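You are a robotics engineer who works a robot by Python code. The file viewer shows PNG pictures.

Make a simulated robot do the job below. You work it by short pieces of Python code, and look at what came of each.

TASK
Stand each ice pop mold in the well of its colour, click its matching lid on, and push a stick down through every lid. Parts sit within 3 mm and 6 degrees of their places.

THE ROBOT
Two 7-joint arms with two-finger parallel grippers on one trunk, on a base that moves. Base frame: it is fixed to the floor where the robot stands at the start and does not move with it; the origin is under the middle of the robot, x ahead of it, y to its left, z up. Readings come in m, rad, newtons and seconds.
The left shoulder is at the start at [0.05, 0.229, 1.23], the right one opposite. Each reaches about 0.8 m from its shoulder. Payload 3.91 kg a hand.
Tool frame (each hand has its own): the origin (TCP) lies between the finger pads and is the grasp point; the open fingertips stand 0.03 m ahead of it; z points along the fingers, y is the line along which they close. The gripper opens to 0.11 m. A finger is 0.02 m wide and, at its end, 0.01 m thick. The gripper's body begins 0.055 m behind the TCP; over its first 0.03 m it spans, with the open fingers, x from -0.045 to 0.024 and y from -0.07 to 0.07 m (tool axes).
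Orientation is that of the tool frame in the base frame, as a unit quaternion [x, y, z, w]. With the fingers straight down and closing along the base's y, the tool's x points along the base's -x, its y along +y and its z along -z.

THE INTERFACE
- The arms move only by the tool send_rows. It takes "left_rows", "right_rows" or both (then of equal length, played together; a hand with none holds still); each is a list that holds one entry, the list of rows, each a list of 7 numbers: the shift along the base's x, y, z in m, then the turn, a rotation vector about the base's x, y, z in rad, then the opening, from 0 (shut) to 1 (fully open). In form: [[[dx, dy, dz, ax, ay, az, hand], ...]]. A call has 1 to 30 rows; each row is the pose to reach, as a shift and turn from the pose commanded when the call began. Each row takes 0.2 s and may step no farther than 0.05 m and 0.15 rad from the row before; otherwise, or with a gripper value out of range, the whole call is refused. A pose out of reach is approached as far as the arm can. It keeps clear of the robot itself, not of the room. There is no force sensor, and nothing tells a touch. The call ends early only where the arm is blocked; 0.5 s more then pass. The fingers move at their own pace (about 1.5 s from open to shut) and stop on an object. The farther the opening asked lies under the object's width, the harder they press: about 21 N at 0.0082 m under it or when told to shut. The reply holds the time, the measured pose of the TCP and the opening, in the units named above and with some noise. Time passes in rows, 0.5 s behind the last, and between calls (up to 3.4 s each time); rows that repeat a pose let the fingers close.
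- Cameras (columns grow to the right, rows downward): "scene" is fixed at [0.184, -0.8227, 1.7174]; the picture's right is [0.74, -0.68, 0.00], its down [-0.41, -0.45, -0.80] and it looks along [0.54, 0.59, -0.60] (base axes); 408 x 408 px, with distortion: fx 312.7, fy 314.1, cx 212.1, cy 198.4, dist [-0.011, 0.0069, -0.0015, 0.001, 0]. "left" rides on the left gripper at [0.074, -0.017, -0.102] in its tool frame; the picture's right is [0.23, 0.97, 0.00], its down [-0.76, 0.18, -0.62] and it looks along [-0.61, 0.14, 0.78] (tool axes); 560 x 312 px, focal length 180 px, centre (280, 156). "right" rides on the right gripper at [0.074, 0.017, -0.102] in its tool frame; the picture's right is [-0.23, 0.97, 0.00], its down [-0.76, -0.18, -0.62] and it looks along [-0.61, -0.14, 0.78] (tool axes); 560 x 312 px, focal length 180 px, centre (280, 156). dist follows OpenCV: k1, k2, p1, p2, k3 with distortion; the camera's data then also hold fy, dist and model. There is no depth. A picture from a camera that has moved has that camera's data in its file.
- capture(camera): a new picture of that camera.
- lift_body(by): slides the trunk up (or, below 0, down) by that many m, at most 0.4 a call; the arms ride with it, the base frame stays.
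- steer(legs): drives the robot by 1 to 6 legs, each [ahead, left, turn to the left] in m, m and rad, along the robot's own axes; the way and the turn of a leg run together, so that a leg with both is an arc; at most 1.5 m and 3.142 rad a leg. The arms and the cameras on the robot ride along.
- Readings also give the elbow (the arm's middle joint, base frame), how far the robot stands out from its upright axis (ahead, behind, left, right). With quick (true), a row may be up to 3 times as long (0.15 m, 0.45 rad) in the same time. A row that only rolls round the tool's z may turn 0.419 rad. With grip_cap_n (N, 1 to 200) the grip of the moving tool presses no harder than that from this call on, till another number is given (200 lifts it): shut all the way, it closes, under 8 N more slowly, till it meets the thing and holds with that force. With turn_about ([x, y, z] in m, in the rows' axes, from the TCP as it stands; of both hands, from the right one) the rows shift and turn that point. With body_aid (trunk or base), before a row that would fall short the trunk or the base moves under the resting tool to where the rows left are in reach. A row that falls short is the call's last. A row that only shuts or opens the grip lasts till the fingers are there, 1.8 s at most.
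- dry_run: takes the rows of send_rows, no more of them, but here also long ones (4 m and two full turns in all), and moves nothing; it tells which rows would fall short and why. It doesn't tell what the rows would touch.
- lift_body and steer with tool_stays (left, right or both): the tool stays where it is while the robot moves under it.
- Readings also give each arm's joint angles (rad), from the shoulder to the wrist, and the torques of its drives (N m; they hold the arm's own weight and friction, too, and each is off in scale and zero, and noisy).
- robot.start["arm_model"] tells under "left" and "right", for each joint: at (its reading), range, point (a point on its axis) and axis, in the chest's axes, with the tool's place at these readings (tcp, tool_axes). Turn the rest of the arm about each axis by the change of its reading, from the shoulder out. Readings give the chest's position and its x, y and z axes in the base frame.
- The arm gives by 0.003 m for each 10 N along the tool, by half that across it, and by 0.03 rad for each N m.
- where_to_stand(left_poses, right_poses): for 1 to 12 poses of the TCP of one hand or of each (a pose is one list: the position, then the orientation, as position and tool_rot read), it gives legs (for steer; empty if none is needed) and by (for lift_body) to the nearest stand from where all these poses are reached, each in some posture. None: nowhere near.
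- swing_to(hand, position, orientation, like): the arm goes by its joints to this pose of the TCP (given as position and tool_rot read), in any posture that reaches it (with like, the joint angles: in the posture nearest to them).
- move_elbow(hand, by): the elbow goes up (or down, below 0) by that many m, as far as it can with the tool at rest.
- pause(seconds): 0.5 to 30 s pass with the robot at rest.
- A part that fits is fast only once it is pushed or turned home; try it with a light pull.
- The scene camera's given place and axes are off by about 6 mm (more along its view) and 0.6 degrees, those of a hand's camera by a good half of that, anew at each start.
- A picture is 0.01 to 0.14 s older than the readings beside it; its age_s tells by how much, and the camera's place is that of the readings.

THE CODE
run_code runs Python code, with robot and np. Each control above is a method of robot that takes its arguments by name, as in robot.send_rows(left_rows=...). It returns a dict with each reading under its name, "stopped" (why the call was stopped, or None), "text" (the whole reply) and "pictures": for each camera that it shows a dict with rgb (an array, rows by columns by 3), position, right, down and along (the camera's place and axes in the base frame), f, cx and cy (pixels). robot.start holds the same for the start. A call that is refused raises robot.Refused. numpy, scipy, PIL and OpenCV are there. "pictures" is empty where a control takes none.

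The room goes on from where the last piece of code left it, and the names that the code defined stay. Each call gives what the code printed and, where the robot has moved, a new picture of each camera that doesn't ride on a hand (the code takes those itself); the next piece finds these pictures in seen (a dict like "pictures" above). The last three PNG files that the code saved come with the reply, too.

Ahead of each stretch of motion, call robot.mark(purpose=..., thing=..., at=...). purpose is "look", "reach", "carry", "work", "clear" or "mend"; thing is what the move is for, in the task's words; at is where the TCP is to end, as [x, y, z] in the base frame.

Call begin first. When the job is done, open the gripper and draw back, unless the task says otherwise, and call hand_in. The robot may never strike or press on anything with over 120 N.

Request:
begin()

```text
The code runs in /workdir/runs/start0.
t: 0.0
left_position: [0.3852, 0.1572, 1.22]
left_tool_rot: [-0.001, 1.0, 0.0, 0.0]
left_grip_width: 0.11
left_joint angles: [1.908, 0.731, -1.381, 1.899, -1.183, 1.869, -1.89]
left_joint torques: [10.94, -0.55, 5.13, -1.87, 0.05, 0.18, -0.05]
left_elbow: [0.2767, 0.4217, 1.3158]
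right_position: [0.3713, -0.1879, 1.1854]
right_tool_rot: [0.0, 1.0, 0.0, 0.0]
right_grip_width: 0.11
right_joint angles: [1.588, 0.808, -1.082, 2.032, -1.319, 2.011, -1.859]
right_joint torques: [14.86, -0.92, 6.32, -1.2, 0.05, -0.12, -0.04]
right_elbow: [0.2794, -0.4405, 1.2432]
trunk travel left (down, up): [-0.45, 0.053]
robot x, y, heading: [-0.0016, -0.0031, 0.001]
stands out: [0.431, 0.295, 0.485, 0.51]
chest position: [0.0006, 0.0008, 1.2298]
chest axes: [[1.0, 0.0, 0.0], [0.0, 1.0, 0.0], [0.0, 0.0, 1.0]]
at 0 s; pictures: scene
```

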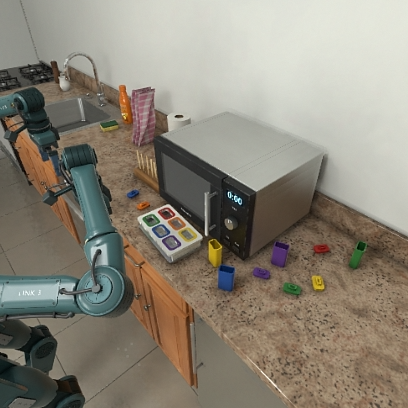

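```python
from PIL import Image
import cv2, json
print(robot.start.keys())
print(robot.start['text'])
print(robot.start['arm_model'])
def save(p,name,box=None,sc=1):
    im=Image.fromarray(p['rgb'] if isinstance(p,dict) else p)
    if box: im=im.crop(box)
    im=im.resize((int(im.width*sc),int(im.height*sc)),Image.LANCZOS)
    im.save(name)
S=robot.capture(camera='scene'); print(S.keys()); print(S['text'])
s0=S['pictures']['scene']
print({k:v for k,v in s0.items() if k!='rgb'})
L=robot.capture(camera='left')['pictures']['left']
R=robot.capture(camera='right')['pictures']['right']
save(s0,'s.png',(110,130,390,330),4)
save(L,'l.png',None,2); save(R,'r.png',None,2)
print({k:v for k,v in L.items() if k!='rgb'})
print({k:v for k,v in R.items() if k!='rgb'})
```

```text
dict_keys(['stopped', 'text', 't', 'left_position', 'left_tool_rot', 'left_grip_width', 'left_joint angles', 'left_joint torques', 'left_elbow', 'right_position', 'right_tool_rot', 'right_grip_width', 'right_joint angles', 'right_joint torques', 'right_elbow', 'trunk travel left (down, up)', 'robot x, y, heading', 'stands out', 'chest position', 'chest axes', 'pictures', 'arm_model'])
t: 0.0
left_position: [0.3852, 0.1572, 1.22]
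left_tool_rot: [-0.001, 1.0, 0.0, 0.0]
left_grip_width: 0.11
left_joint angles: [1.908, 0.731, -1.381, 1.899, -1.183, 1.869, -1.89]
left_joint torques: [10.94, -0.55, 5.13, -1.87, 0.05, 0.18, -0.05]
left_elbow: [0.2767, 0.4217, 1.3158]
right_position: [0.3713, -0.1879, 1.1854]
right_tool_rot: [0.0, 1.0, 0.0, 0.0]
right_grip_width: 0.11
right_joint angles: [1.588, 0.808, -1.082, 2.032, -1.319, 2.011, -1.859]
right_joint torques: [14.86, -0.92, 6.32, -1.2, 0.05, -0.12, -0.04]
right_elbow: [0.2794, -0.4405, 1.2432]
trunk travel left (down, up): [-0.45, 0.053]
robot x, y, heading: [-0.0016, -0.0031, 0.001]
stands out: [0.431, 0.295, 0.485, 0.51]
chest position: [0.0006, 0.0008, 1.2298]
chest axes: [[1.0, 0.0, 0.0], [0.0, 1.0, 0.0], [0.0, 0.0, 1.0]]
{'left': {'at': [1.90799, 0.73112, -1.38021, 1.89822, -1.18368, 1.87012, -1.88949], 'range': [[-1.15192, 2.96706], [-0.40143, 2.56563], [-2.56563, 2.56563], [0.03491, 2.51327], [-2.86234, 2.86234], [-2.00713, 2.00713], [-3.00197, 3.00197]], 'point': [[0.05, 0.1646, 0.0], [0.05, 0.229, 0.0], [0.1153, 0.2911, 0.0229], [0.2789, 0.4214, 0.0842], [0.3246, 0.3423, 0.1198], [0.386, 0.1573, 0.1801], [0.386, 0.1572, 0.1251]], 'axis': [[0.0, -1.0, 0.0], [-0.3308, 0.0, 0.9437], [-0.7025, -0.6678, -0.2462], [0.4442, -0.141, -0.8848], [-0.3006, 0.9068, -0.2954], [0.9492, 0.3146, -0.0002], [0.0, 0.0007, 1.0]], 'slides': [False, False, False, False, False, False, False], 'tcp': [0.386, 0.1572, -0.0099], 'tool_axes': [[-1.0, -0.0013, 0.0], [-0.0013, 1.0, -0.0007], [0.0, -0.0007, -1.0]]}, 'right': {'at': [1.5886, 0.80756, -1.08123, 2.03156, -1.31964, 2.00992, -1.85808], 'range': [[-1.15192, 2.96706], [-0.40143, 2.56563], [-2.56563, 2.56563], [0.03491, 2.51327], [-2.86234, 2.86234], [-2.00713, 2.00713], [-3.00197, 3.00197]], 'point': [[0.05, -0.1646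, 0.0], [0.05, -0.229, 0.0], [0.1143, -0.2962, 0.0011], [0.2769, -0.4408, 0.0135], [0.3194, -0.365, 0.0588], [0.3717, -0.188, 0.1457], [0.3717, -0.188, 0.0907]], 'axis': [[0.0, -1.0, 0.0], [0.0178, 0.0, -0.9998], [0.6912, -0.7226, 0.0123], [-0.3554, -0.325, 0.8764], [0.2563, 0.8678, 0.4258], [-0.959, 0.2834, -0.0003], [0.0005, 0.0006, -1.0]], 'slides': [False, False, False, False, False, False, False], 'tcp': [0.3718, -0.1879, -0.0443], 'tool_axes': [[-1.0, 0.0, -0.0005], [0.0, 1.0, 0.0006], [0.0005, 0.0006, -1.0]]}}
dict_keys(['stopped', 'text', 'taken', 'pictures'])
taken
{'position': array([ 0.184 , -0.8227,  1.7174]), 'right': array([ 0.7371, -0.6758,  0.    ]), 'down': array([-0.4086, -0.4457, -0.7965]), 'along': array([ 0.5383,  0.5871, -0.6046]), 'f': 312.7, 'cx': 212.1, 'cy': 198.4, 'fy': 314.1, 'dist': array([-0.011 ,  0.0069, -0.0015,  0.001 ,  0.    ]), 'model': 'radial', 'age_s': 0.035}
{'position': array([0.3131, 0.1401, 1.3219]), 'right': array([-2.271e-01,  9.739e-01, -7.000e-04]), 'down': array([0.7612, 0.1779, 0.6237]), 'along': array([ 0.6075,  0.1411, -0.7817]), 'f': 180.4, 'cx': 280.0, 'cy': 156.0, 'age_s': 0.036}
{'position': array([ 0.2978, -0.1705,  1.2865]), 'right': array([0.2271, 0.9738, 0.0011]), 'down': array([ 0.7616, -0.1784,  0.6231]), 'along': array([ 0.607 , -0.1408, -0.7821]), 'f': 180.4, 'cx': 280.0, 'cy': 156.0, 'age_s': 0.04}
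at 0 s; pictures: s.png, l.png, r.png
```

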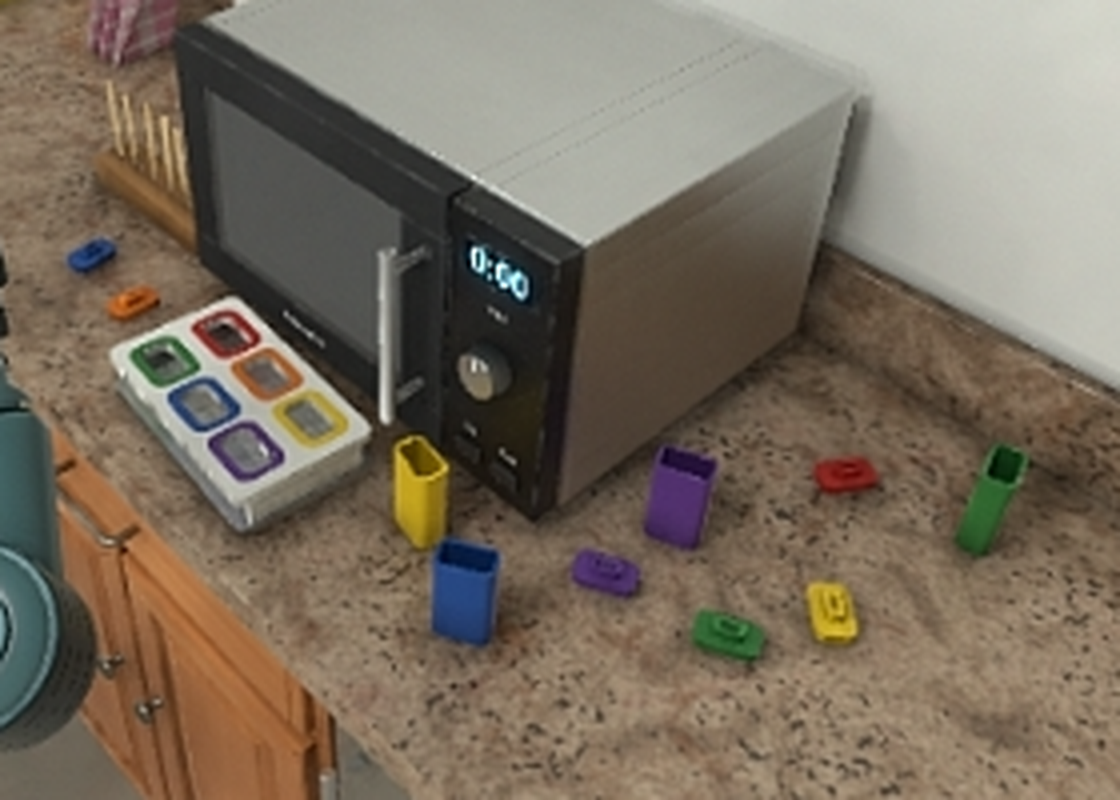

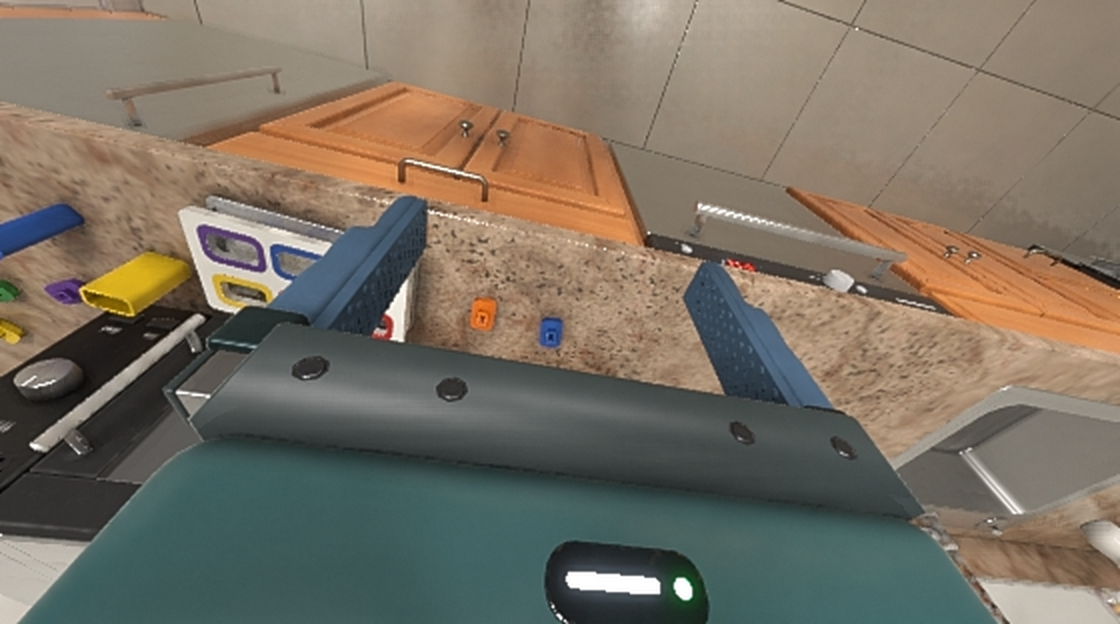

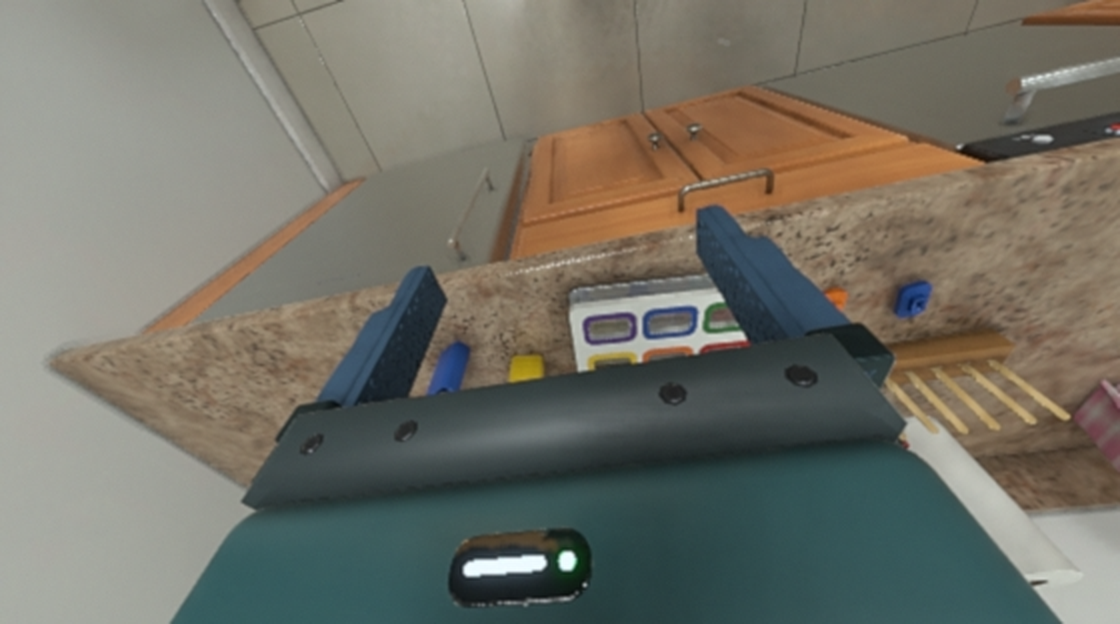

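```python
def cap(cam,n=6):
    ps=[robot.capture(camera=cam)['pictures'][cam] for _ in range(n)]
    p=dict(ps[-1]); p['rgb']=np.clip(np.mean([q['rgb'].astype(float) for q in ps],0)+.5,0,255).astype(np.uint8)
    for k in ['position','right','down','along']:
        p[k]=np.mean([q[k] for q in ps],0)
    return p
s0=cap('scene',10); L0=cap('left'); R0=cap('right')
def zoom(p,name,box,sc,step=10,pts=None):
    x0,y0,x1,y1=box
    im=p['rgb'][y0:y1,x0:x1]
    im=cv2.resize(im,None,fx=sc,fy=sc,interpolation=cv2.INTER_CUBIC)
    im=np.ascontiguousarray(im)
    if step:
        for x in range((x0+step-1)//step*step,x1,step):
            X=int((x-x0+.5)*sc); cv2.line(im,(X,0),(X,8),(255,255,0),1); cv2.putText(im,str(x),(X-12,20),0,.4,(255,255,0),1)
        for y in range((y0+step-1)//step*step,y1,step):
            Y=int((y-y0+.5)*sc); cv2.line(im,(0,Y),(8,Y),(255,255,0),1); cv2.putText(im,str(y),(10,Y+4),0,.4,(255,255,0),1)
    if pts is not None:
        for poly in pts:
            q=np.array([[(u-x0+.5)*sc,(v-y0+.5)*sc] for u,v in poly])
            if len(q)==1: cv2.drawMarker(im,tuple(int(a) for a in q[0]),(0,255,255),0,10,1)
            else: cv2.polylines(im,[np.round(q*16).astype(np.int32)],True,(0,255,255),1,cv2.LINE_AA,4)
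    Image.fromarray(im).save(name)
zoom(s0,'s.png',(0,0,408,408),2.6,50)
zoom(s0,'s2.png',(115,135,225,275),8)
zoom(s0,'s3.png',(200,225,380,310),7)
```

```text
at 0 s; pictures: s.png, s2.png, s3.png
```

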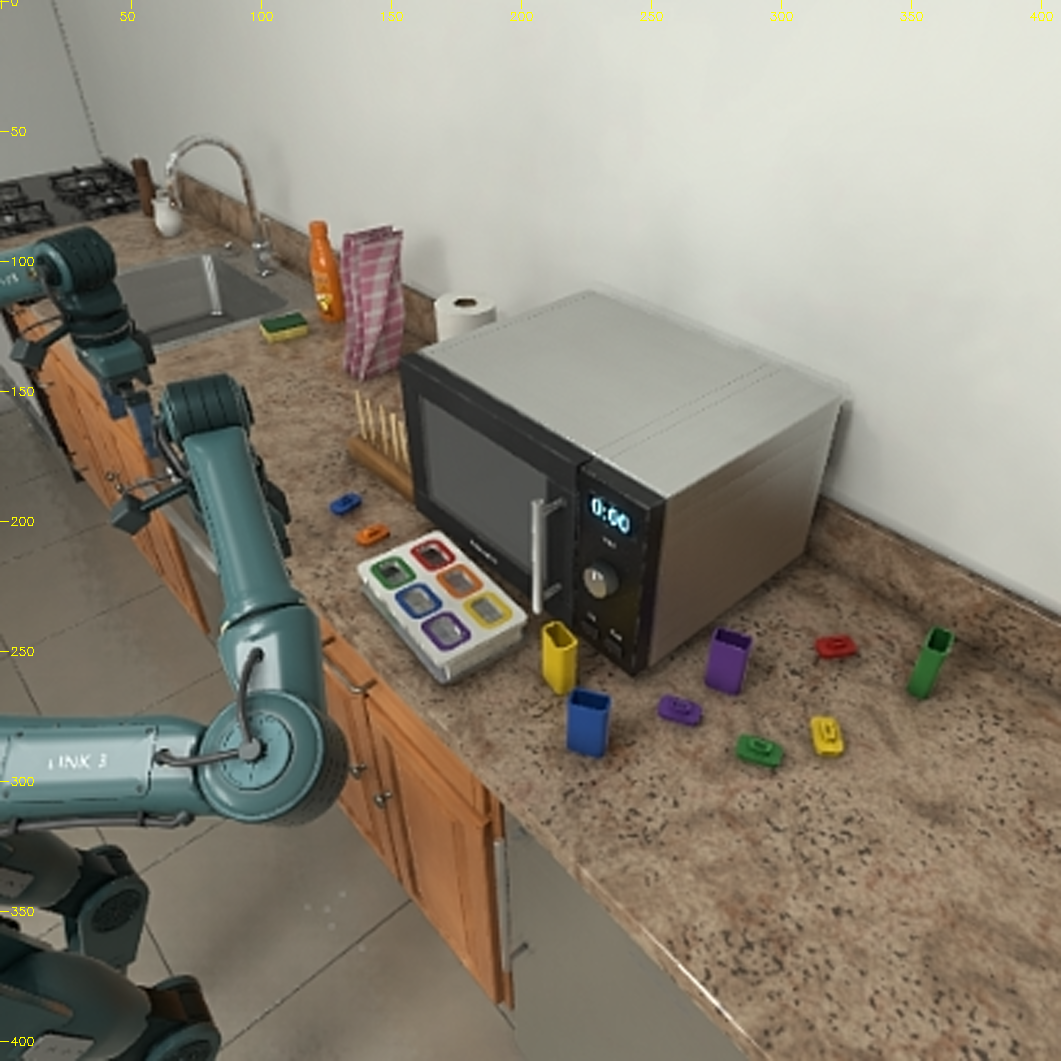

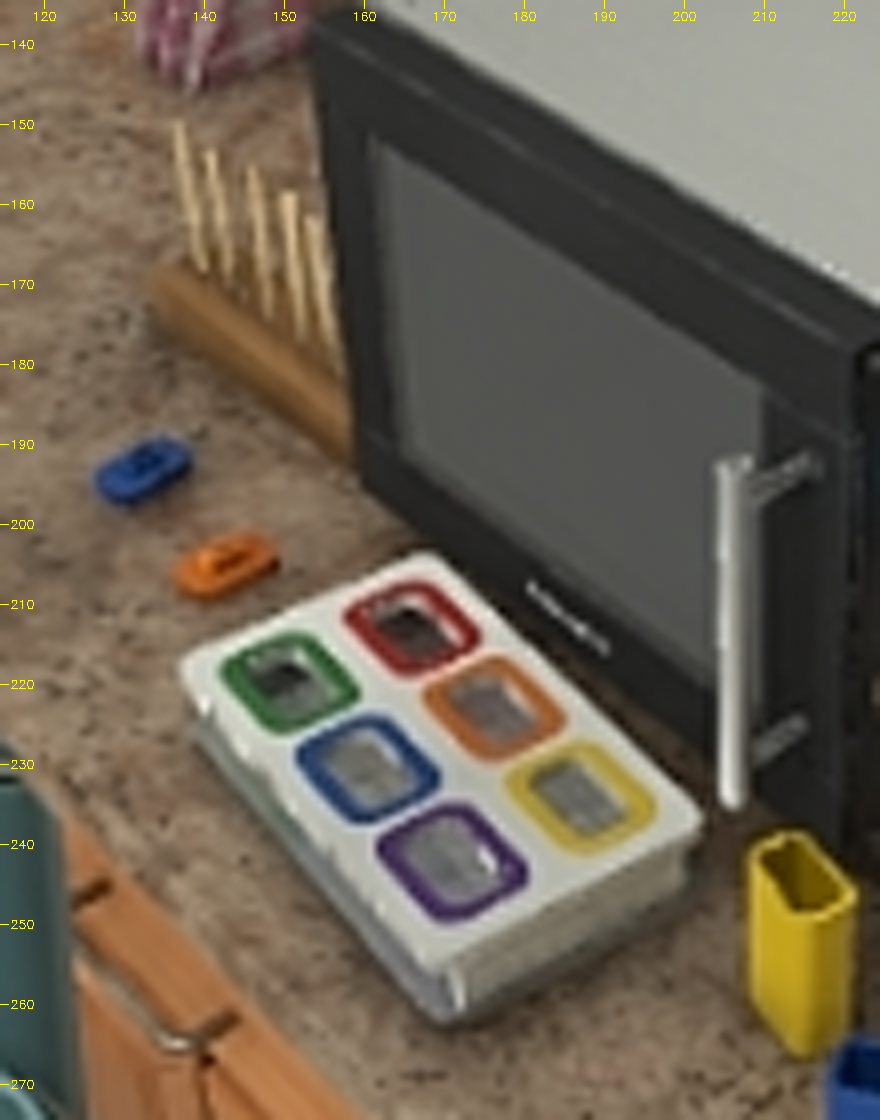

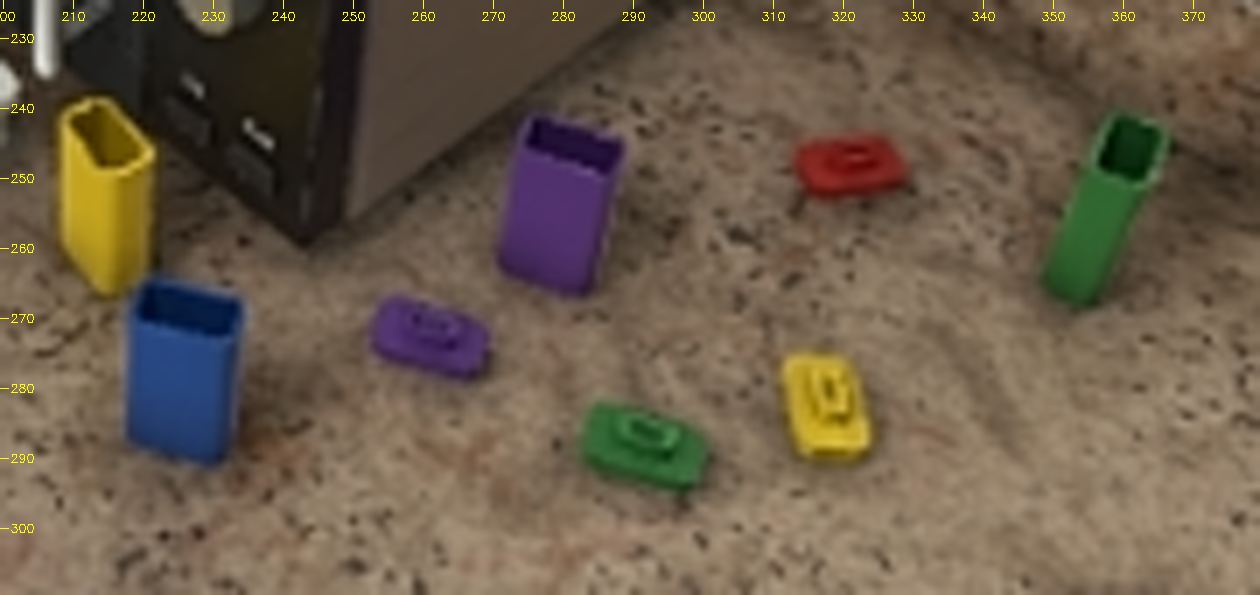

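```python
zoom(L0,'l.png',(0,80,300,230),4,20)
zoom(R0,'r.png',(200,120,380,200),7)
zoom(R0,'r2.png',(400,120,560,240),7)
```

```text
at 0 s; pictures: l.png, r.png, r2.png
```

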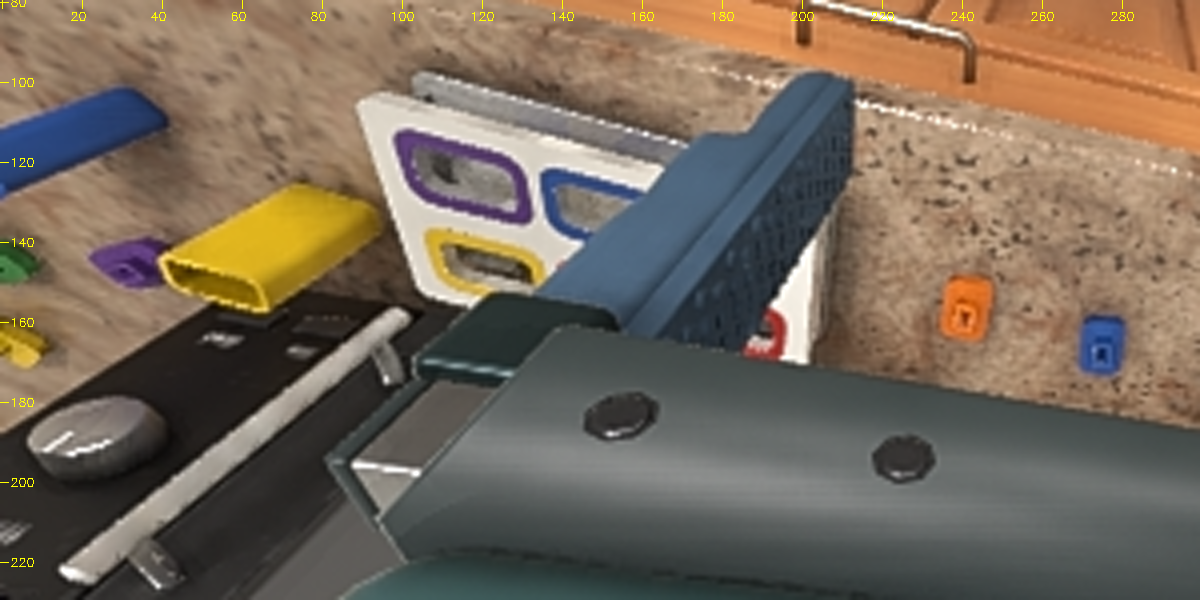

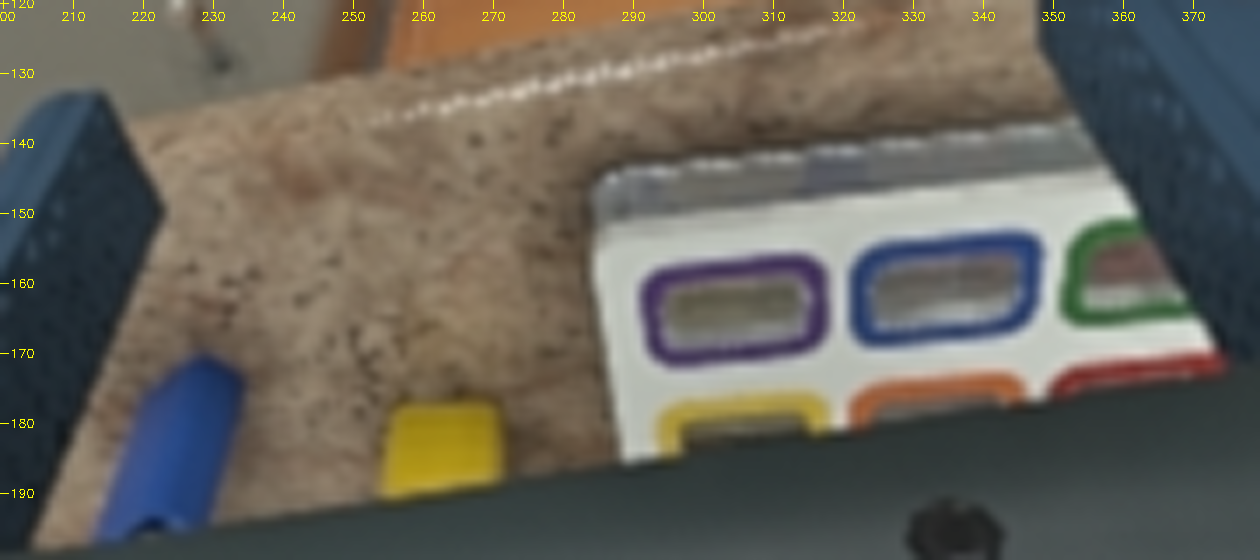

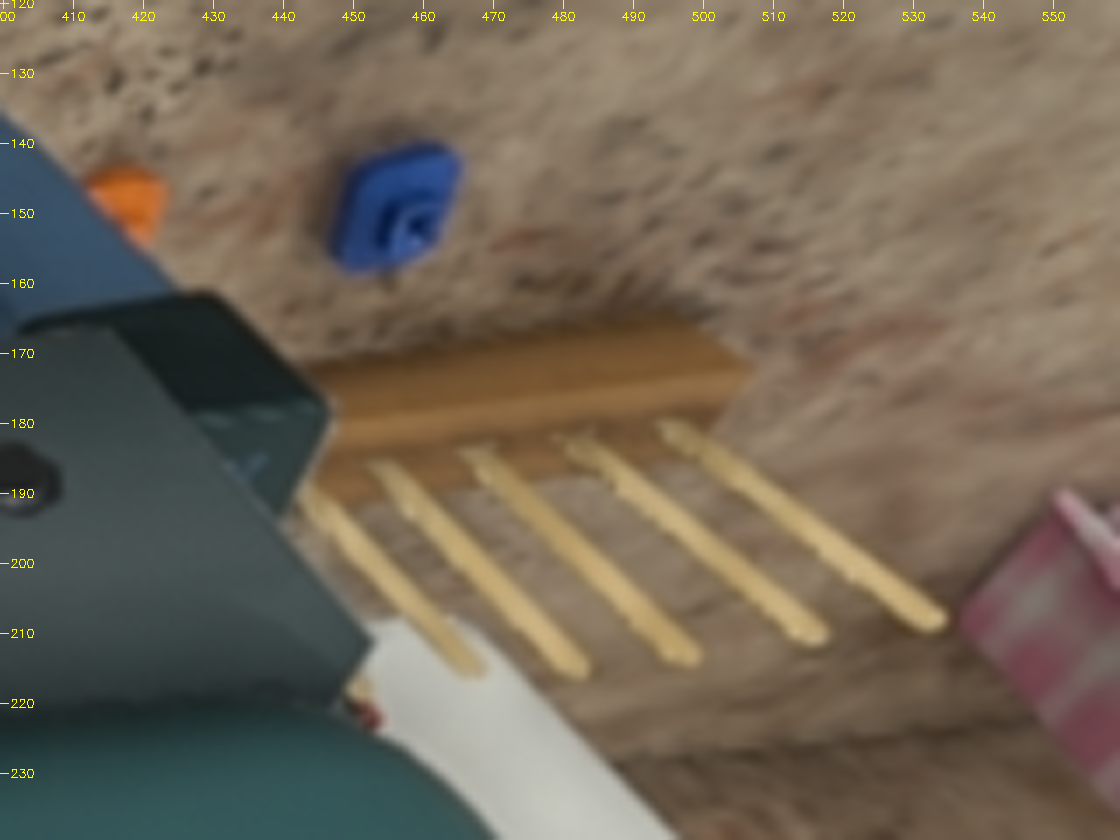

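```python
from scipy.spatial.transform import Rotation as Rot
from scipy.optimize import least_squares
np.set_printoptions(precision=4,suppress=True,linewidth=150)
def camR(p):
    M=np.array([p['right'],p['down'],p['along']]).T
    U,_,Vt=np.linalg.svd(M); return U@Vt
def ray(p,u,v):
    if 'dist' in p:
        K=np.array([[p['f'],0,p['cx']],[0,p['fy'],p['cy']],[0,0,1]])
        x,y=cv2.undistortPoints(np.array([[[u,v]]],float),K,np.array(p['dist']))[0,0]
    else: x,y=(u-p['cx'])/p['f'],(v-p['cy'])/p['f']
    d=camR(p)@np.array([x,y,1]); return np.array(p['position']),d/np.linalg.norm(d)
def proj(p,X):
    X=np.atleast_2d(X); c=(X-p['position'])@camR(p)
    x,y=c[:,0]/c[:,2],c[:,1]/c[:,2]
    if 'dist' in p:
        k1,k2,p1,p2,k3=p['dist']; r2=x*x+y*y; s=1+k1*r2+k2*r2*r2+k3*r2**3
        x,y=x*s+2*p1*x*y+p2*(r2+2*x*x), y*s+p1*(r2+2*y*y)+2*p2*x*y
    return np.stack([x*p['f']+p['cx'],y*p.get('fy',p['f'])+p['cy']],1)
def onz(p,u,v,z):
    o,d=ray(p,u,v); return o+d*(z-o[2])/d[2]
def tri(*obs):
    A=np.zeros((3,3));b=np.zeros(3); rs=[ray(*o) for o in obs]
    for o,d in rs:
        P=np.eye(3)-np.outer(d,d);A+=P;b+=P@o
    X=np.linalg.solve(A,b)
    return X,np.array([np.linalg.norm(np.cross(X-o,d)) for o,d in rs])
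print('blue lid',tri((s0,132.5,193),(L0,274.8,166),(R0,456.5,149.5)))
print('orange lid',tri((s0,143,205),(L0,241,156.5)))
print('purple well',tri((s0,171,242),(L0,115,123.5),(R0,304.5,163.7)))
print('blue well',tri((s0,160.5,230.5),(R0,334.5,161)))
print('yellow well',tri((s0,187,234),(L0,120.5,146.5)))
print('yellow mold top',tri((s0,214.7,243.7),(L0,53,150)))
print('purple lid',tri((s0,261,272),(L0,31.5,145.5)))
print('stick1 top',tri((s0,137,150),(R0,533,208.5)))
print('stick2 top',tri((s0,141,153),(R0,516,210.5)))
print('stick3 top',tri((s0,146,155.5),(R0,498,213.5)))
print('stick4 top',tri((s0,150.5,158.5),(R0,482,215.5)))
print('stick5 top',tri((s0,153.5,161.5),(R0,467,215.5)))
print('stick1 base',tri((s0,139.5,168),(R0,495,181)))
print('handle top',tri((s0,206,192),(L0,18,222)))
print('handle bot',tri((s0,206,235),(L0,100,158)))
print(ray(R0,452,222), onz(R0,452,222,0.95))
```

```text
blue lid (array([0.6639, 0.2053, 0.922 ]), array([0.0026, 0.0007, 0.0032]))
orange lid (array([0.6509, 0.105 , 0.9238]), array([0.0011, 0.0011]))
purple well (array([ 0.5878, -0.1762,  0.9616]), array([0.0024, 0.0011, 0.0018]))
blue well (array([ 0.5937, -0.1071,  0.964 ]), array([0.0016, 0.0016]))
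yellow well (array([ 0.6529, -0.1818,  0.963 ]), array([0.0007, 0.0007]))
yellow mold top (array([ 0.6689, -0.305 ,  0.9956]), array([0.0017, 0.0017]))
purple lid (array([ 0.7393, -0.447 ,  0.9265]), array([0.0016, 0.0016]))
stick1 top (array([0.7806, 0.3257, 1.037 ]), array([0.0036, 0.0036]))
stick2 top (array([0.778 , 0.2885, 1.0382]), array([0.0032, 0.0032]))
stick3 top (array([0.7806, 0.2522, 1.0394]), array([0.0036, 0.0036]))
stick4 top (array([0.7809, 0.2181, 1.0393]), array([0.0031, 0.0031]))
stick5 top (array([0.7744, 0.1848, 1.0398]), array([0.0047, 0.0047]))
stick1 base (array([0.7677, 0.3066, 0.9572]), array([0.003, 0.003]))
handle top (array([ 0.6945, -0.2374,  1.1505]), array([0.0018, 0.0018]))
handle bot (array([ 0.6944, -0.2354,  0.9708]), array([0.0006, 0.0006]))
(array([ 0.2978, -0.1705,  1.2865]), array([ 0.7712,  0.5055, -0.387 ])) [0.9683 0.269  0.95  ]
at 0 s; pictures: none, as the robot has not moved
```

```python
zc=0.915
for n,(u,v,z) in dict(ymold=(214.7,243.7,.996),bmold=(226.3,268,.996),pmold=(281.3,245,.996),gmold=(361,245.5,.996),
 plid=(261,272,.926),glid=(291.5,287.5,.926),ylid=(317.5,282,.926),rlid=(321,248,.926),
 gwell=(150.7,219.7,.963),rwell=(166,213,.963),owell=(176.3,223,.963),
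 mwFR=(243,260,zc),mwFL=(159.5,195,zc),mwRR=(310,213,zc),
 edge1=(125,236,zc),edge2=(228,343,zc),edge3=(285,400,zc),
 tray1=(137,218,.963),tray2=(168,203.5,.963),tray3=(202.5,237,.963),tray4=(168.5,256,.963),
 bag=(140,145,zc),towel=(178,117,1.14),rackL=(134,174,zc),rackR=(158,193,zc)).items():
    print(n,onz(s0,u,v,z))
for z in [1.17,1.18,1.19,1.2]:
    print(z,onz(s0,256,191,z),onz(s0,154,137,z),onz(s0,226,111,z),onz(s0,326,152,z))
# rectified top view
def topview(p,z,xr,yr,res=0.001):
    xs=np.arange(xr[1],xr[0],-res); ys=np.arange(yr[1],yr[0],-res)
    X,Y=np.meshgrid(xs,ys,indexing='ij')
    P=np.stack([X.ravel(),Y.ravel(),np.full(X.size,z)],1)
    uv=proj(p,P).reshape(X.shape+(2,)).astype(np.float32)
    return cv2.remap(p['rgb'],uv[...,0],uv[...,1],cv2.INTER_CUBIC)
def gridtop(im,xr,yr,res,step):
    im=im.copy()
    for x in np.arange(np.ceil(xr[0]/step)*step,xr[1],step):
        r=int(round((xr[1]-x)/res)); cv2.line(im,(0,r),(10,r),(255,255,0),1); cv2.putText(im,'%.3f'%x,(12,r+4),0,.4,(255,255,0),1)
    for y in np.arange(np.ceil(yr[0]/step)*step,yr[1],step):
        c=int(round((yr[1]-y)/res)); cv2.line(im,(c,0),(c,10),(255,255,0),1); cv2.putText(im,'%.3f'%y,(c-18,22),0,.4,(255,255,0),1)
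    return im
xr=(0.45,1.15);yr=(-0.8,0.45)
Image.fromarray(gridtop(topview(s0,0.926,xr,yr),xr,yr,.001,.1)).save('t.png')
xr=(0.5,1.1);yr=(-0.75,0.0)
Image.fromarray(gridtop(topview(s0,0.996,xr,yr,.0007),xr,yr,.0007,.05)).save('t2.png')
xr=(0.5,0.75);yr=(-0.27,0.03)
Image.fromarray(gridtop(topview(s0,0.963,xr,yr,.0003),xr,yr,.0003,.02)).save('t3.png')
```

```text
ymold [ 0.6706 -0.3042  0.996 ]
bmold [ 0.6282 -0.4003  0.996 ]
pmold [ 0.8234 -0.4522  0.996 ]
gmold [ 1.0086 -0.6258  0.996 ]
plid [ 0.7416 -0.4461  0.926 ]
glid [ 0.7643 -0.548   0.926 ]
ylid [ 0.8406 -0.5903  0.926 ]
rlid [ 0.9752 -0.5184  0.926 ]
gwell [ 0.6027 -0.0329  0.963 ]
rwell [ 0.6666 -0.0397  0.963 ]
owell [ 0.661  -0.1107  0.963 ]
mwFR [ 0.7438 -0.3664  0.915 ]
mwFL [0.7475 0.1273 0.915 ]
mwRR [ 1.1218 -0.3793  0.915 ]
edge1 [0.5088 0.0049 0.915 ]
edge2 [ 0.5031 -0.5367  0.915 ]
edge3 [ 0.5044 -0.7214  0.915 ]
tray1 [0.5706 0.0093 0.963 ]
tray2 [0.7063 0.0021 0.963 ]
tray3 [ 0.6837 -0.2289  0.963 ]
tray4 [ 0.5459 -0.2203  0.963 ]
bag [0.9324 0.5777 0.915 ]
towel [1.0013 0.3029 1.14  ]
rackL [0.7542 0.3462 0.915 ]
rackR [0.7511 0.1437 0.915 ]
1.17 [ 0.7926 -0.353   1.17  ] [0.7706 0.1527 1.17  ] [1.1622 0.1504 1.17  ] [ 1.1584 -0.3656  1.17  ]
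1.18 [ 0.7814 -0.3616  1.18  ] [0.7599 0.1348 1.18  ] [1.1443 0.1327 1.18  ] [ 1.1406 -0.374   1.18  ]
1.19 [ 0.7703 -0.3702  1.19  ] [0.7492 0.117  1.19  ] [1.1265 0.1149 1.19  ] [ 1.1228 -0.3823  1.19  ]
1.2 [ 0.7592 -0.3787  1.2   ] [0.7384 0.0992 1.2   ] [1.1086 0.0971 1.2   ] [ 1.105  -0.3907  1.2   ]
at 0 s; pictures: t.png, t2.png, t3.png
```

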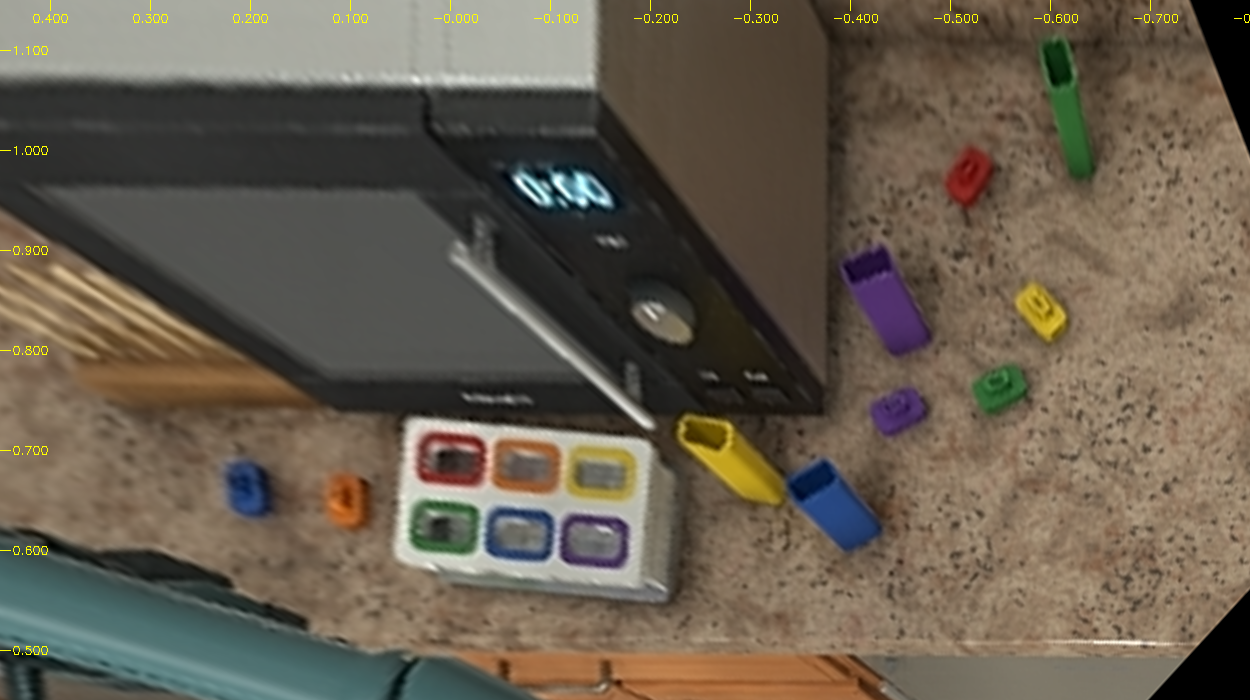

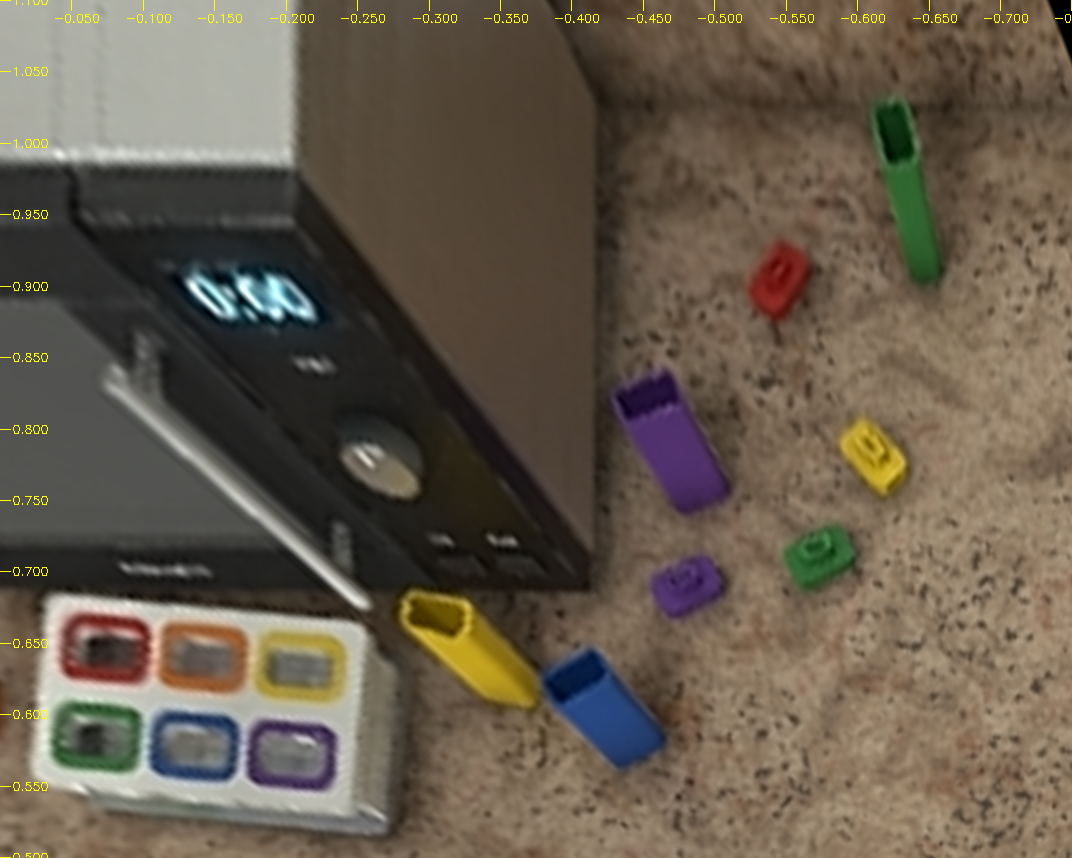

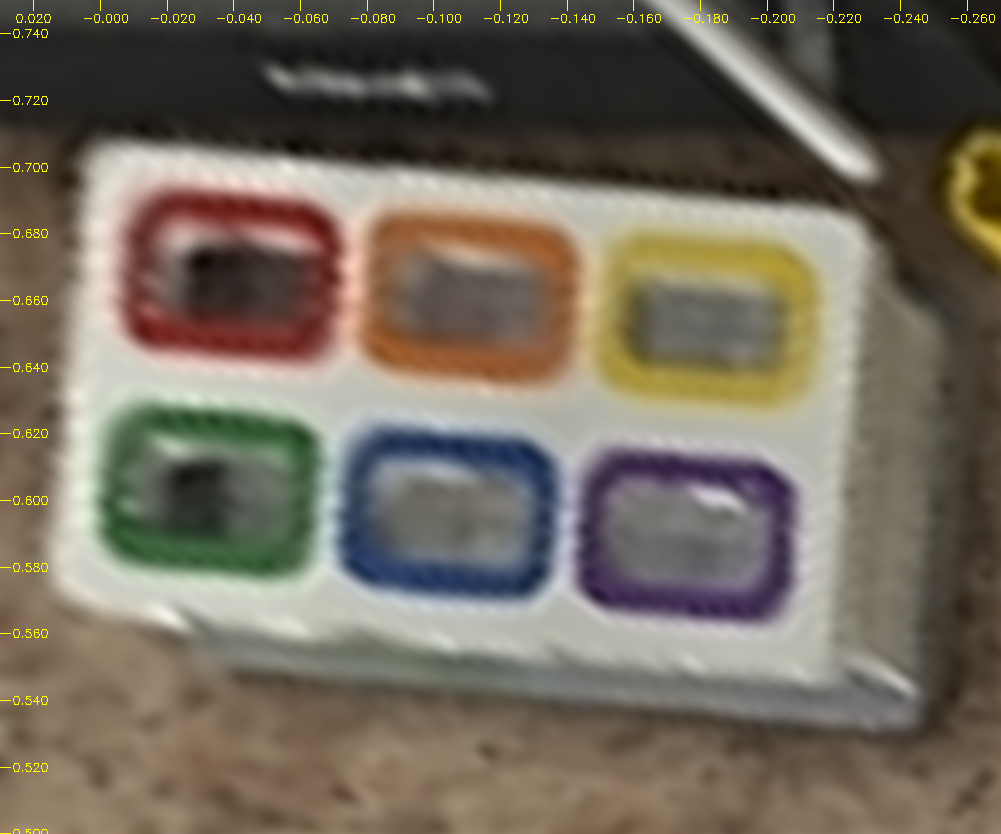

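```python
for p,n in [(L0,'L'),(R0,'R')]:
    for u in [0,100,200,280,360,460,559]:
        print(n,u,onz(p,u,0,0.0),onz(p,u,0,0.2))
xr=(-0.2,0.7);yr=(-0.7,0.7)
a=np.vstack([gridtop(topview(p,0.0,xr,yr,.002),xr,yr,.002,.1) for p in (L0,R0)])
Image.fromarray(a).save('t.png')
zoom(s0,'s2.png',(0,280,140,408),6)
print('knob',tri((s0,137.5,296),(L0,250.5,68),(R0,347,65)))
print('knob',tri((s0,146.5,307),(L0,233,64),(R0,327,70)))
print('drawer handle',tri((s0,137.5,265),(L0,201,80),(R0,341,95)))
def Rt(yaw,tilt=0,roll=0):
    # fingers down, turned by yaw about z; tilt>0 points the fingers forward (away from camera side)
    return Rot.from_euler('z',yaw,degrees=True)*Rot.from_euler('y',-tilt,degrees=True)*Rot.from_euler('x',roll,degrees=True)*Rot.from_quat([0,1,0,0])
print(Rt(0,30).as_matrix())
for t in [0,30,45,60]:
    r=robot.where_to_stand(right_poses=[[1.008,-0.626,0.975]+list(Rt(0,t).as_quat())])
    print(t,r['text'])
```

```text
L 0 [ 0.6153 -1.3865  0.    ] [ 0.5696 -1.1555  0.2   ]
L 100 [ 0.4892 -0.8455  0.    ] [ 0.4625 -0.6964  0.2   ]
L 200 [ 0.3631 -0.3049  0.    ] [ 0.3556 -0.2376  0.2   ]
L 280 [0.2623 0.1273 0.    ] [0.27   0.1293 0.2   ]
L 360 [0.1616 0.5594 0.    ] [0.1845 0.496  0.2   ]
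L 460 [0.0358 1.0992 0.    ] [0.0777 0.9541 0.2   ]
L 559 [-0.0888  1.6333  0.    ] [-0.028   1.4074  0.2   ]
R 0 [-0.0953 -1.6276  0.    ] [-0.0342 -1.4011  0.2   ]
R 100 [ 0.0271 -1.1029  0.    ] [ 0.0691 -0.958   0.2   ]
R 200 [ 0.1495 -0.5778  0.    ] [ 0.1726 -0.5145  0.2   ]
R 280 [ 0.2476 -0.1574  0.    ] [ 0.2554 -0.1594  0.2   ]
R 360 [0.3457 0.2634 0.    ] [0.3383 0.1959 0.2   ]
R 460 [0.4685 0.7898 0.    ] [0.442  0.6405 0.2   ]
R 559 [0.5902 1.3113 0.    ] [0.5447 1.081  0.2   ]
knob (array([0.5233, 0.0585, 0.4838]), array([0.0008, 0.001 , 0.0013]))
knob (array([ 0.5245, -0.018 ,  0.48  ]), array([0.0028, 0.003 , 0.0044]))
drawer handle (array([ 0.5105, -0.044 ,  0.7927]), array([0.0026, 0.002 , 0.0026]))
[[-0.866  0.     0.5  ]
 [ 0.     1.     0.   ]
 [-0.5    0.    -0.866]]
0 legs: [[0.225, -0.525, 0.0], [0.0, 0.0, 1.047]]
by: 0.0
30 legs: [[0.225, -0.525, 0.0], [0.0, 0.0, 1.047]]
by: 0.0
45 legs: [[0.225, -0.45, 0.0], [0.0, 0.0, 0.524]]
by: -0.1
60 legs: [[0.225, -0.45, 0.0], [0.0, 0.0, 0.524]]
by: 0.0
at 0 s; pictures: scene, t.png, s2.png
```

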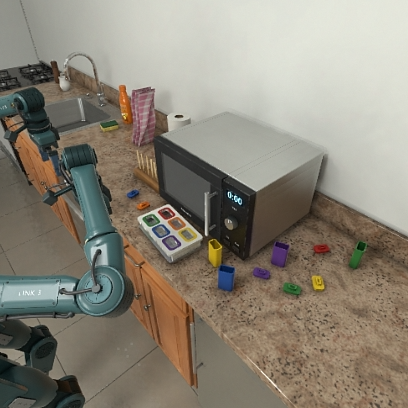

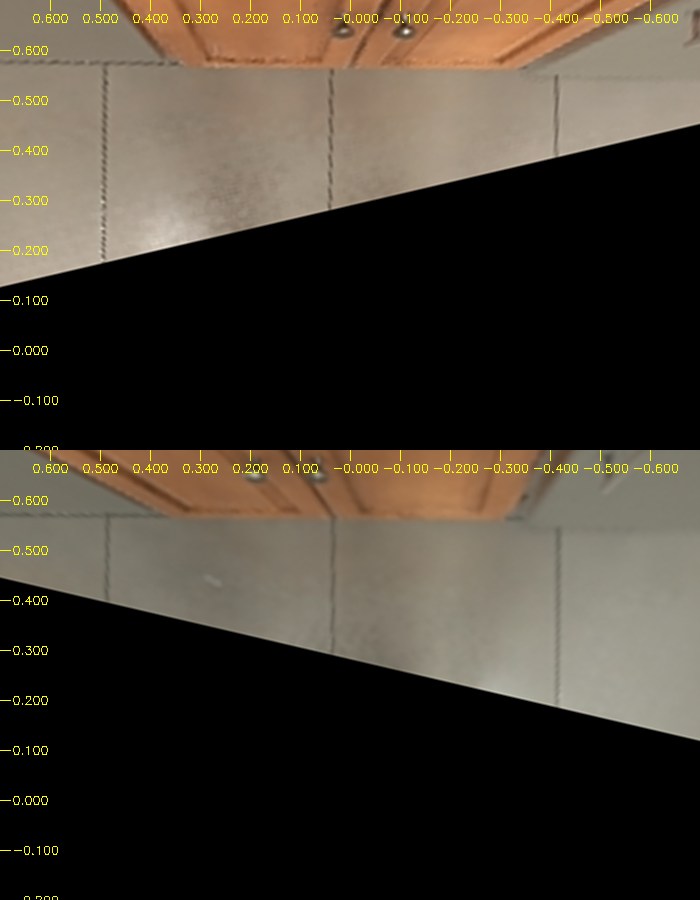

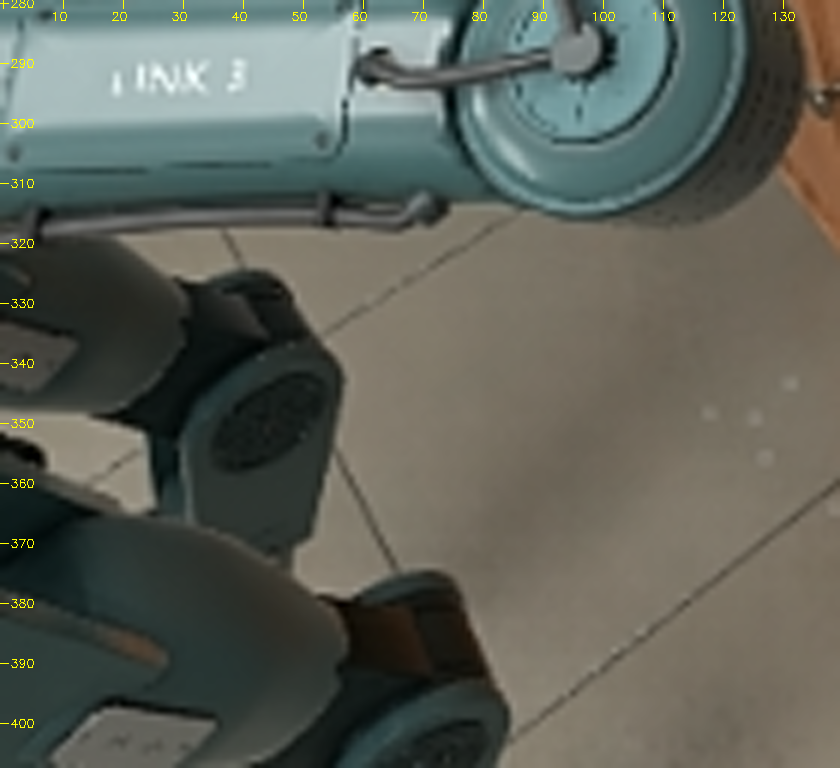

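```python
def ony(p,u,v,y):
    o,d=ray(p,u,v); return o+d*(y-o[1])/d[1]
def onx(p,u,v,x):
    o,d=ray(p,u,v); return o+d*(x-o[0])/d[0]
for y in [0.05,0.1,0.15]:
    print(y,ony(s0,57,343,y),ony(s0,84,398,-y-0.06),ony(s0,45,348,y),ony(s0,71,406,-y-0.06))
AM=robot.start['arm_model']
def fk(side,q,full=False):
    m=AM[side]; Rm=np.eye(3); t=np.zeros(3); pts=[];axs=[]
    for i in range(7):
        a=np.array(m['axis'][i]); a=a/np.linalg.norm(a); p=np.array(m['point'][i])
        pts.append(Rm@p+t); axs.append(Rm@a)
        Ri=Rot.from_rotvec(a*(q[i]-m['at'][i])).as_matrix()
        t=Rm@(p-Ri@p)+t; Rm=Rm@Ri
    P=Rm@np.array(m['tcp'])+t; T=Rm@np.array(m['tool_axes']).T
    return (P,T,np.array(pts),np.array(axs)) if full else (P,T)
def ik(side,P,Rw,base=(0,0,0),h=1.23,q0=None,iters=80):
    B=Rot.from_euler('z',base[2]).as_matrix()
    Pl=B.T@(np.array(P)-np.array([base[0],base[1],h])); Tl=B.T@Rw.as_matrix()
    rg=np.array(AM[side]['range']); lo,hi=rg[:,0]+.04,rg[:,1]-.04
    q=np.array(AM[side]['at'] if q0 is None else q0,float)
    for it in range(iters):
        p,T,pts,axs=fk(side,q,True)
        e=np.r_[Pl-p,0.3*Rot.from_matrix(Tl@T.T).as_rotvec()]
        if np.linalg.norm(e)<2e-4: break
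        J=np.vstack([np.cross(axs,p-pts).T,0.3*axs.T])
        for _ in range(3):
            dq=J.T@np.linalg.solve(J@J.T+1e-3*np.eye(6),e)
            bad=((q+dq>hi)&(q>=hi-1e-6))|((q+dq<lo)&(q<=lo+1e-6))
            if not bad.any(): break
            J[:,bad]=0
        dq*=min(1,0.3/np.abs(dq).max())
        q=np.clip(q+dq,lo,hi)
    return q,np.linalg.norm(e),B@pts[3]+np.array([base[0],base[1],h])
for side in ['left','right']:
    p,T,pts,axs=fk(side,AM[side]['at'],True); print(side,np.linalg.norm(np.diff(pts,axis=0),axis=1),np.linalg.norm(pts[3]-pts[1]),np.linalg.norm(pts[5]-pts[3]),np.linalg.norm(p-pts[5]))
for x in [0.85,0.88,0.9,0.93,0.96,1.0]:
  r=robot.where_to_stand(right_poses=[[x,-0.229,0.975]+list(Rt(0,30).as_quat())],left_poses=[[x,0.229,0.975]+list(Rt(0,30).as_quat())])
  print(x,r['text'])
```

```text
0.05 [0.1604 0.05   0.5333] [ 0.1497 -0.11    0.349 ] [0.1192 0.05   0.5485] [ 0.101  -0.11    0.3629]
0.1 [0.1591 0.1    0.4654] [ 0.1521 -0.16    0.445 ] [0.1155 0.1    0.4815] [ 0.1068 -0.16    0.4579]
0.15 [0.1577 0.15   0.3976] [ 0.1545 -0.21    0.541 ] [0.1118 0.15   0.4145] [ 0.1126 -0.21    0.553 ]
left [0.0644 0.093  0.2179 0.098  0.204  0.055 ] 0.31064869225541575 0.3006925838792836 0.19000002631578766
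right [0.0644 0.093  0.2179 0.098  0.204  0.055 ] 0.31068488859292787 0.3006188949484047 0.19000005263157166
0.85 legs: [[0.225, 0.15, 0.0]]
by: -0.1
0.88 legs: [[0.225, 0.15, 0.0]]
by: -0.1
0.9 legs: [[0.225, 0.15, 0.0]]
by: -0.1
0.93 legs: [[0.225, 0.15, 0.0]]
by: -0.1
0.96 legs: None
by: None
1.0 legs: None
by: None
at 0 s; pictures: scene
```

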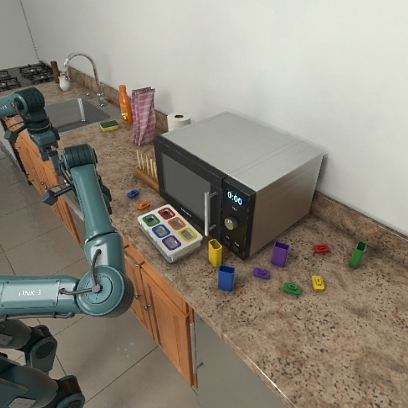

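```python
ps=[robot.capture(camera='left')['pictures']['left'] for _ in range(20)]
print(np.std([p['position'] for p in ps],0),np.std([p['along'] for p in ps],0))
print(np.mean([p['position'] for p in ps],0))
print(np.std([p['rgb'].astype(float) for p in ps],0).mean())
# nominal camera mounts
st=robot.start
for side,p in [('left',L0),('right',R0)]:
    T=Rot.from_quat(st[side+'_tool_rot']).as_matrix()
    print(side,T.T@(p['position']-np.array(st[side+'_position'])),'\n',(T.T@camR(p)).T)
    print(np.array(st['chest position'])+np.array(AM[side]['tcp']))
import inspect
print([a for a in dir(robot) if not a.startswith('_')])
```

```text
[0. 0. 0.] [0. 0. 0.]
[0.3131 0.1401 1.3219]
4.882217154906045
left [ 0.0721 -0.017  -0.1019] 
 [[ 0.2251  0.9743  0.0007]
 [-0.7615  0.1764 -0.6237]
 [-0.6078  0.1399  0.7817]]
[0.3866 0.158  1.2199]
right [ 0.0735  0.0174 -0.1011] 
 [[-0.2272  0.9739 -0.0011]
 [-0.7615 -0.1783 -0.6231]
 [-0.607  -0.1407  0.7821]]
[ 0.3724 -0.1871  1.1855]
['Refused', 'start']
at 0 s; pictures: none, as the robot has not moved
```

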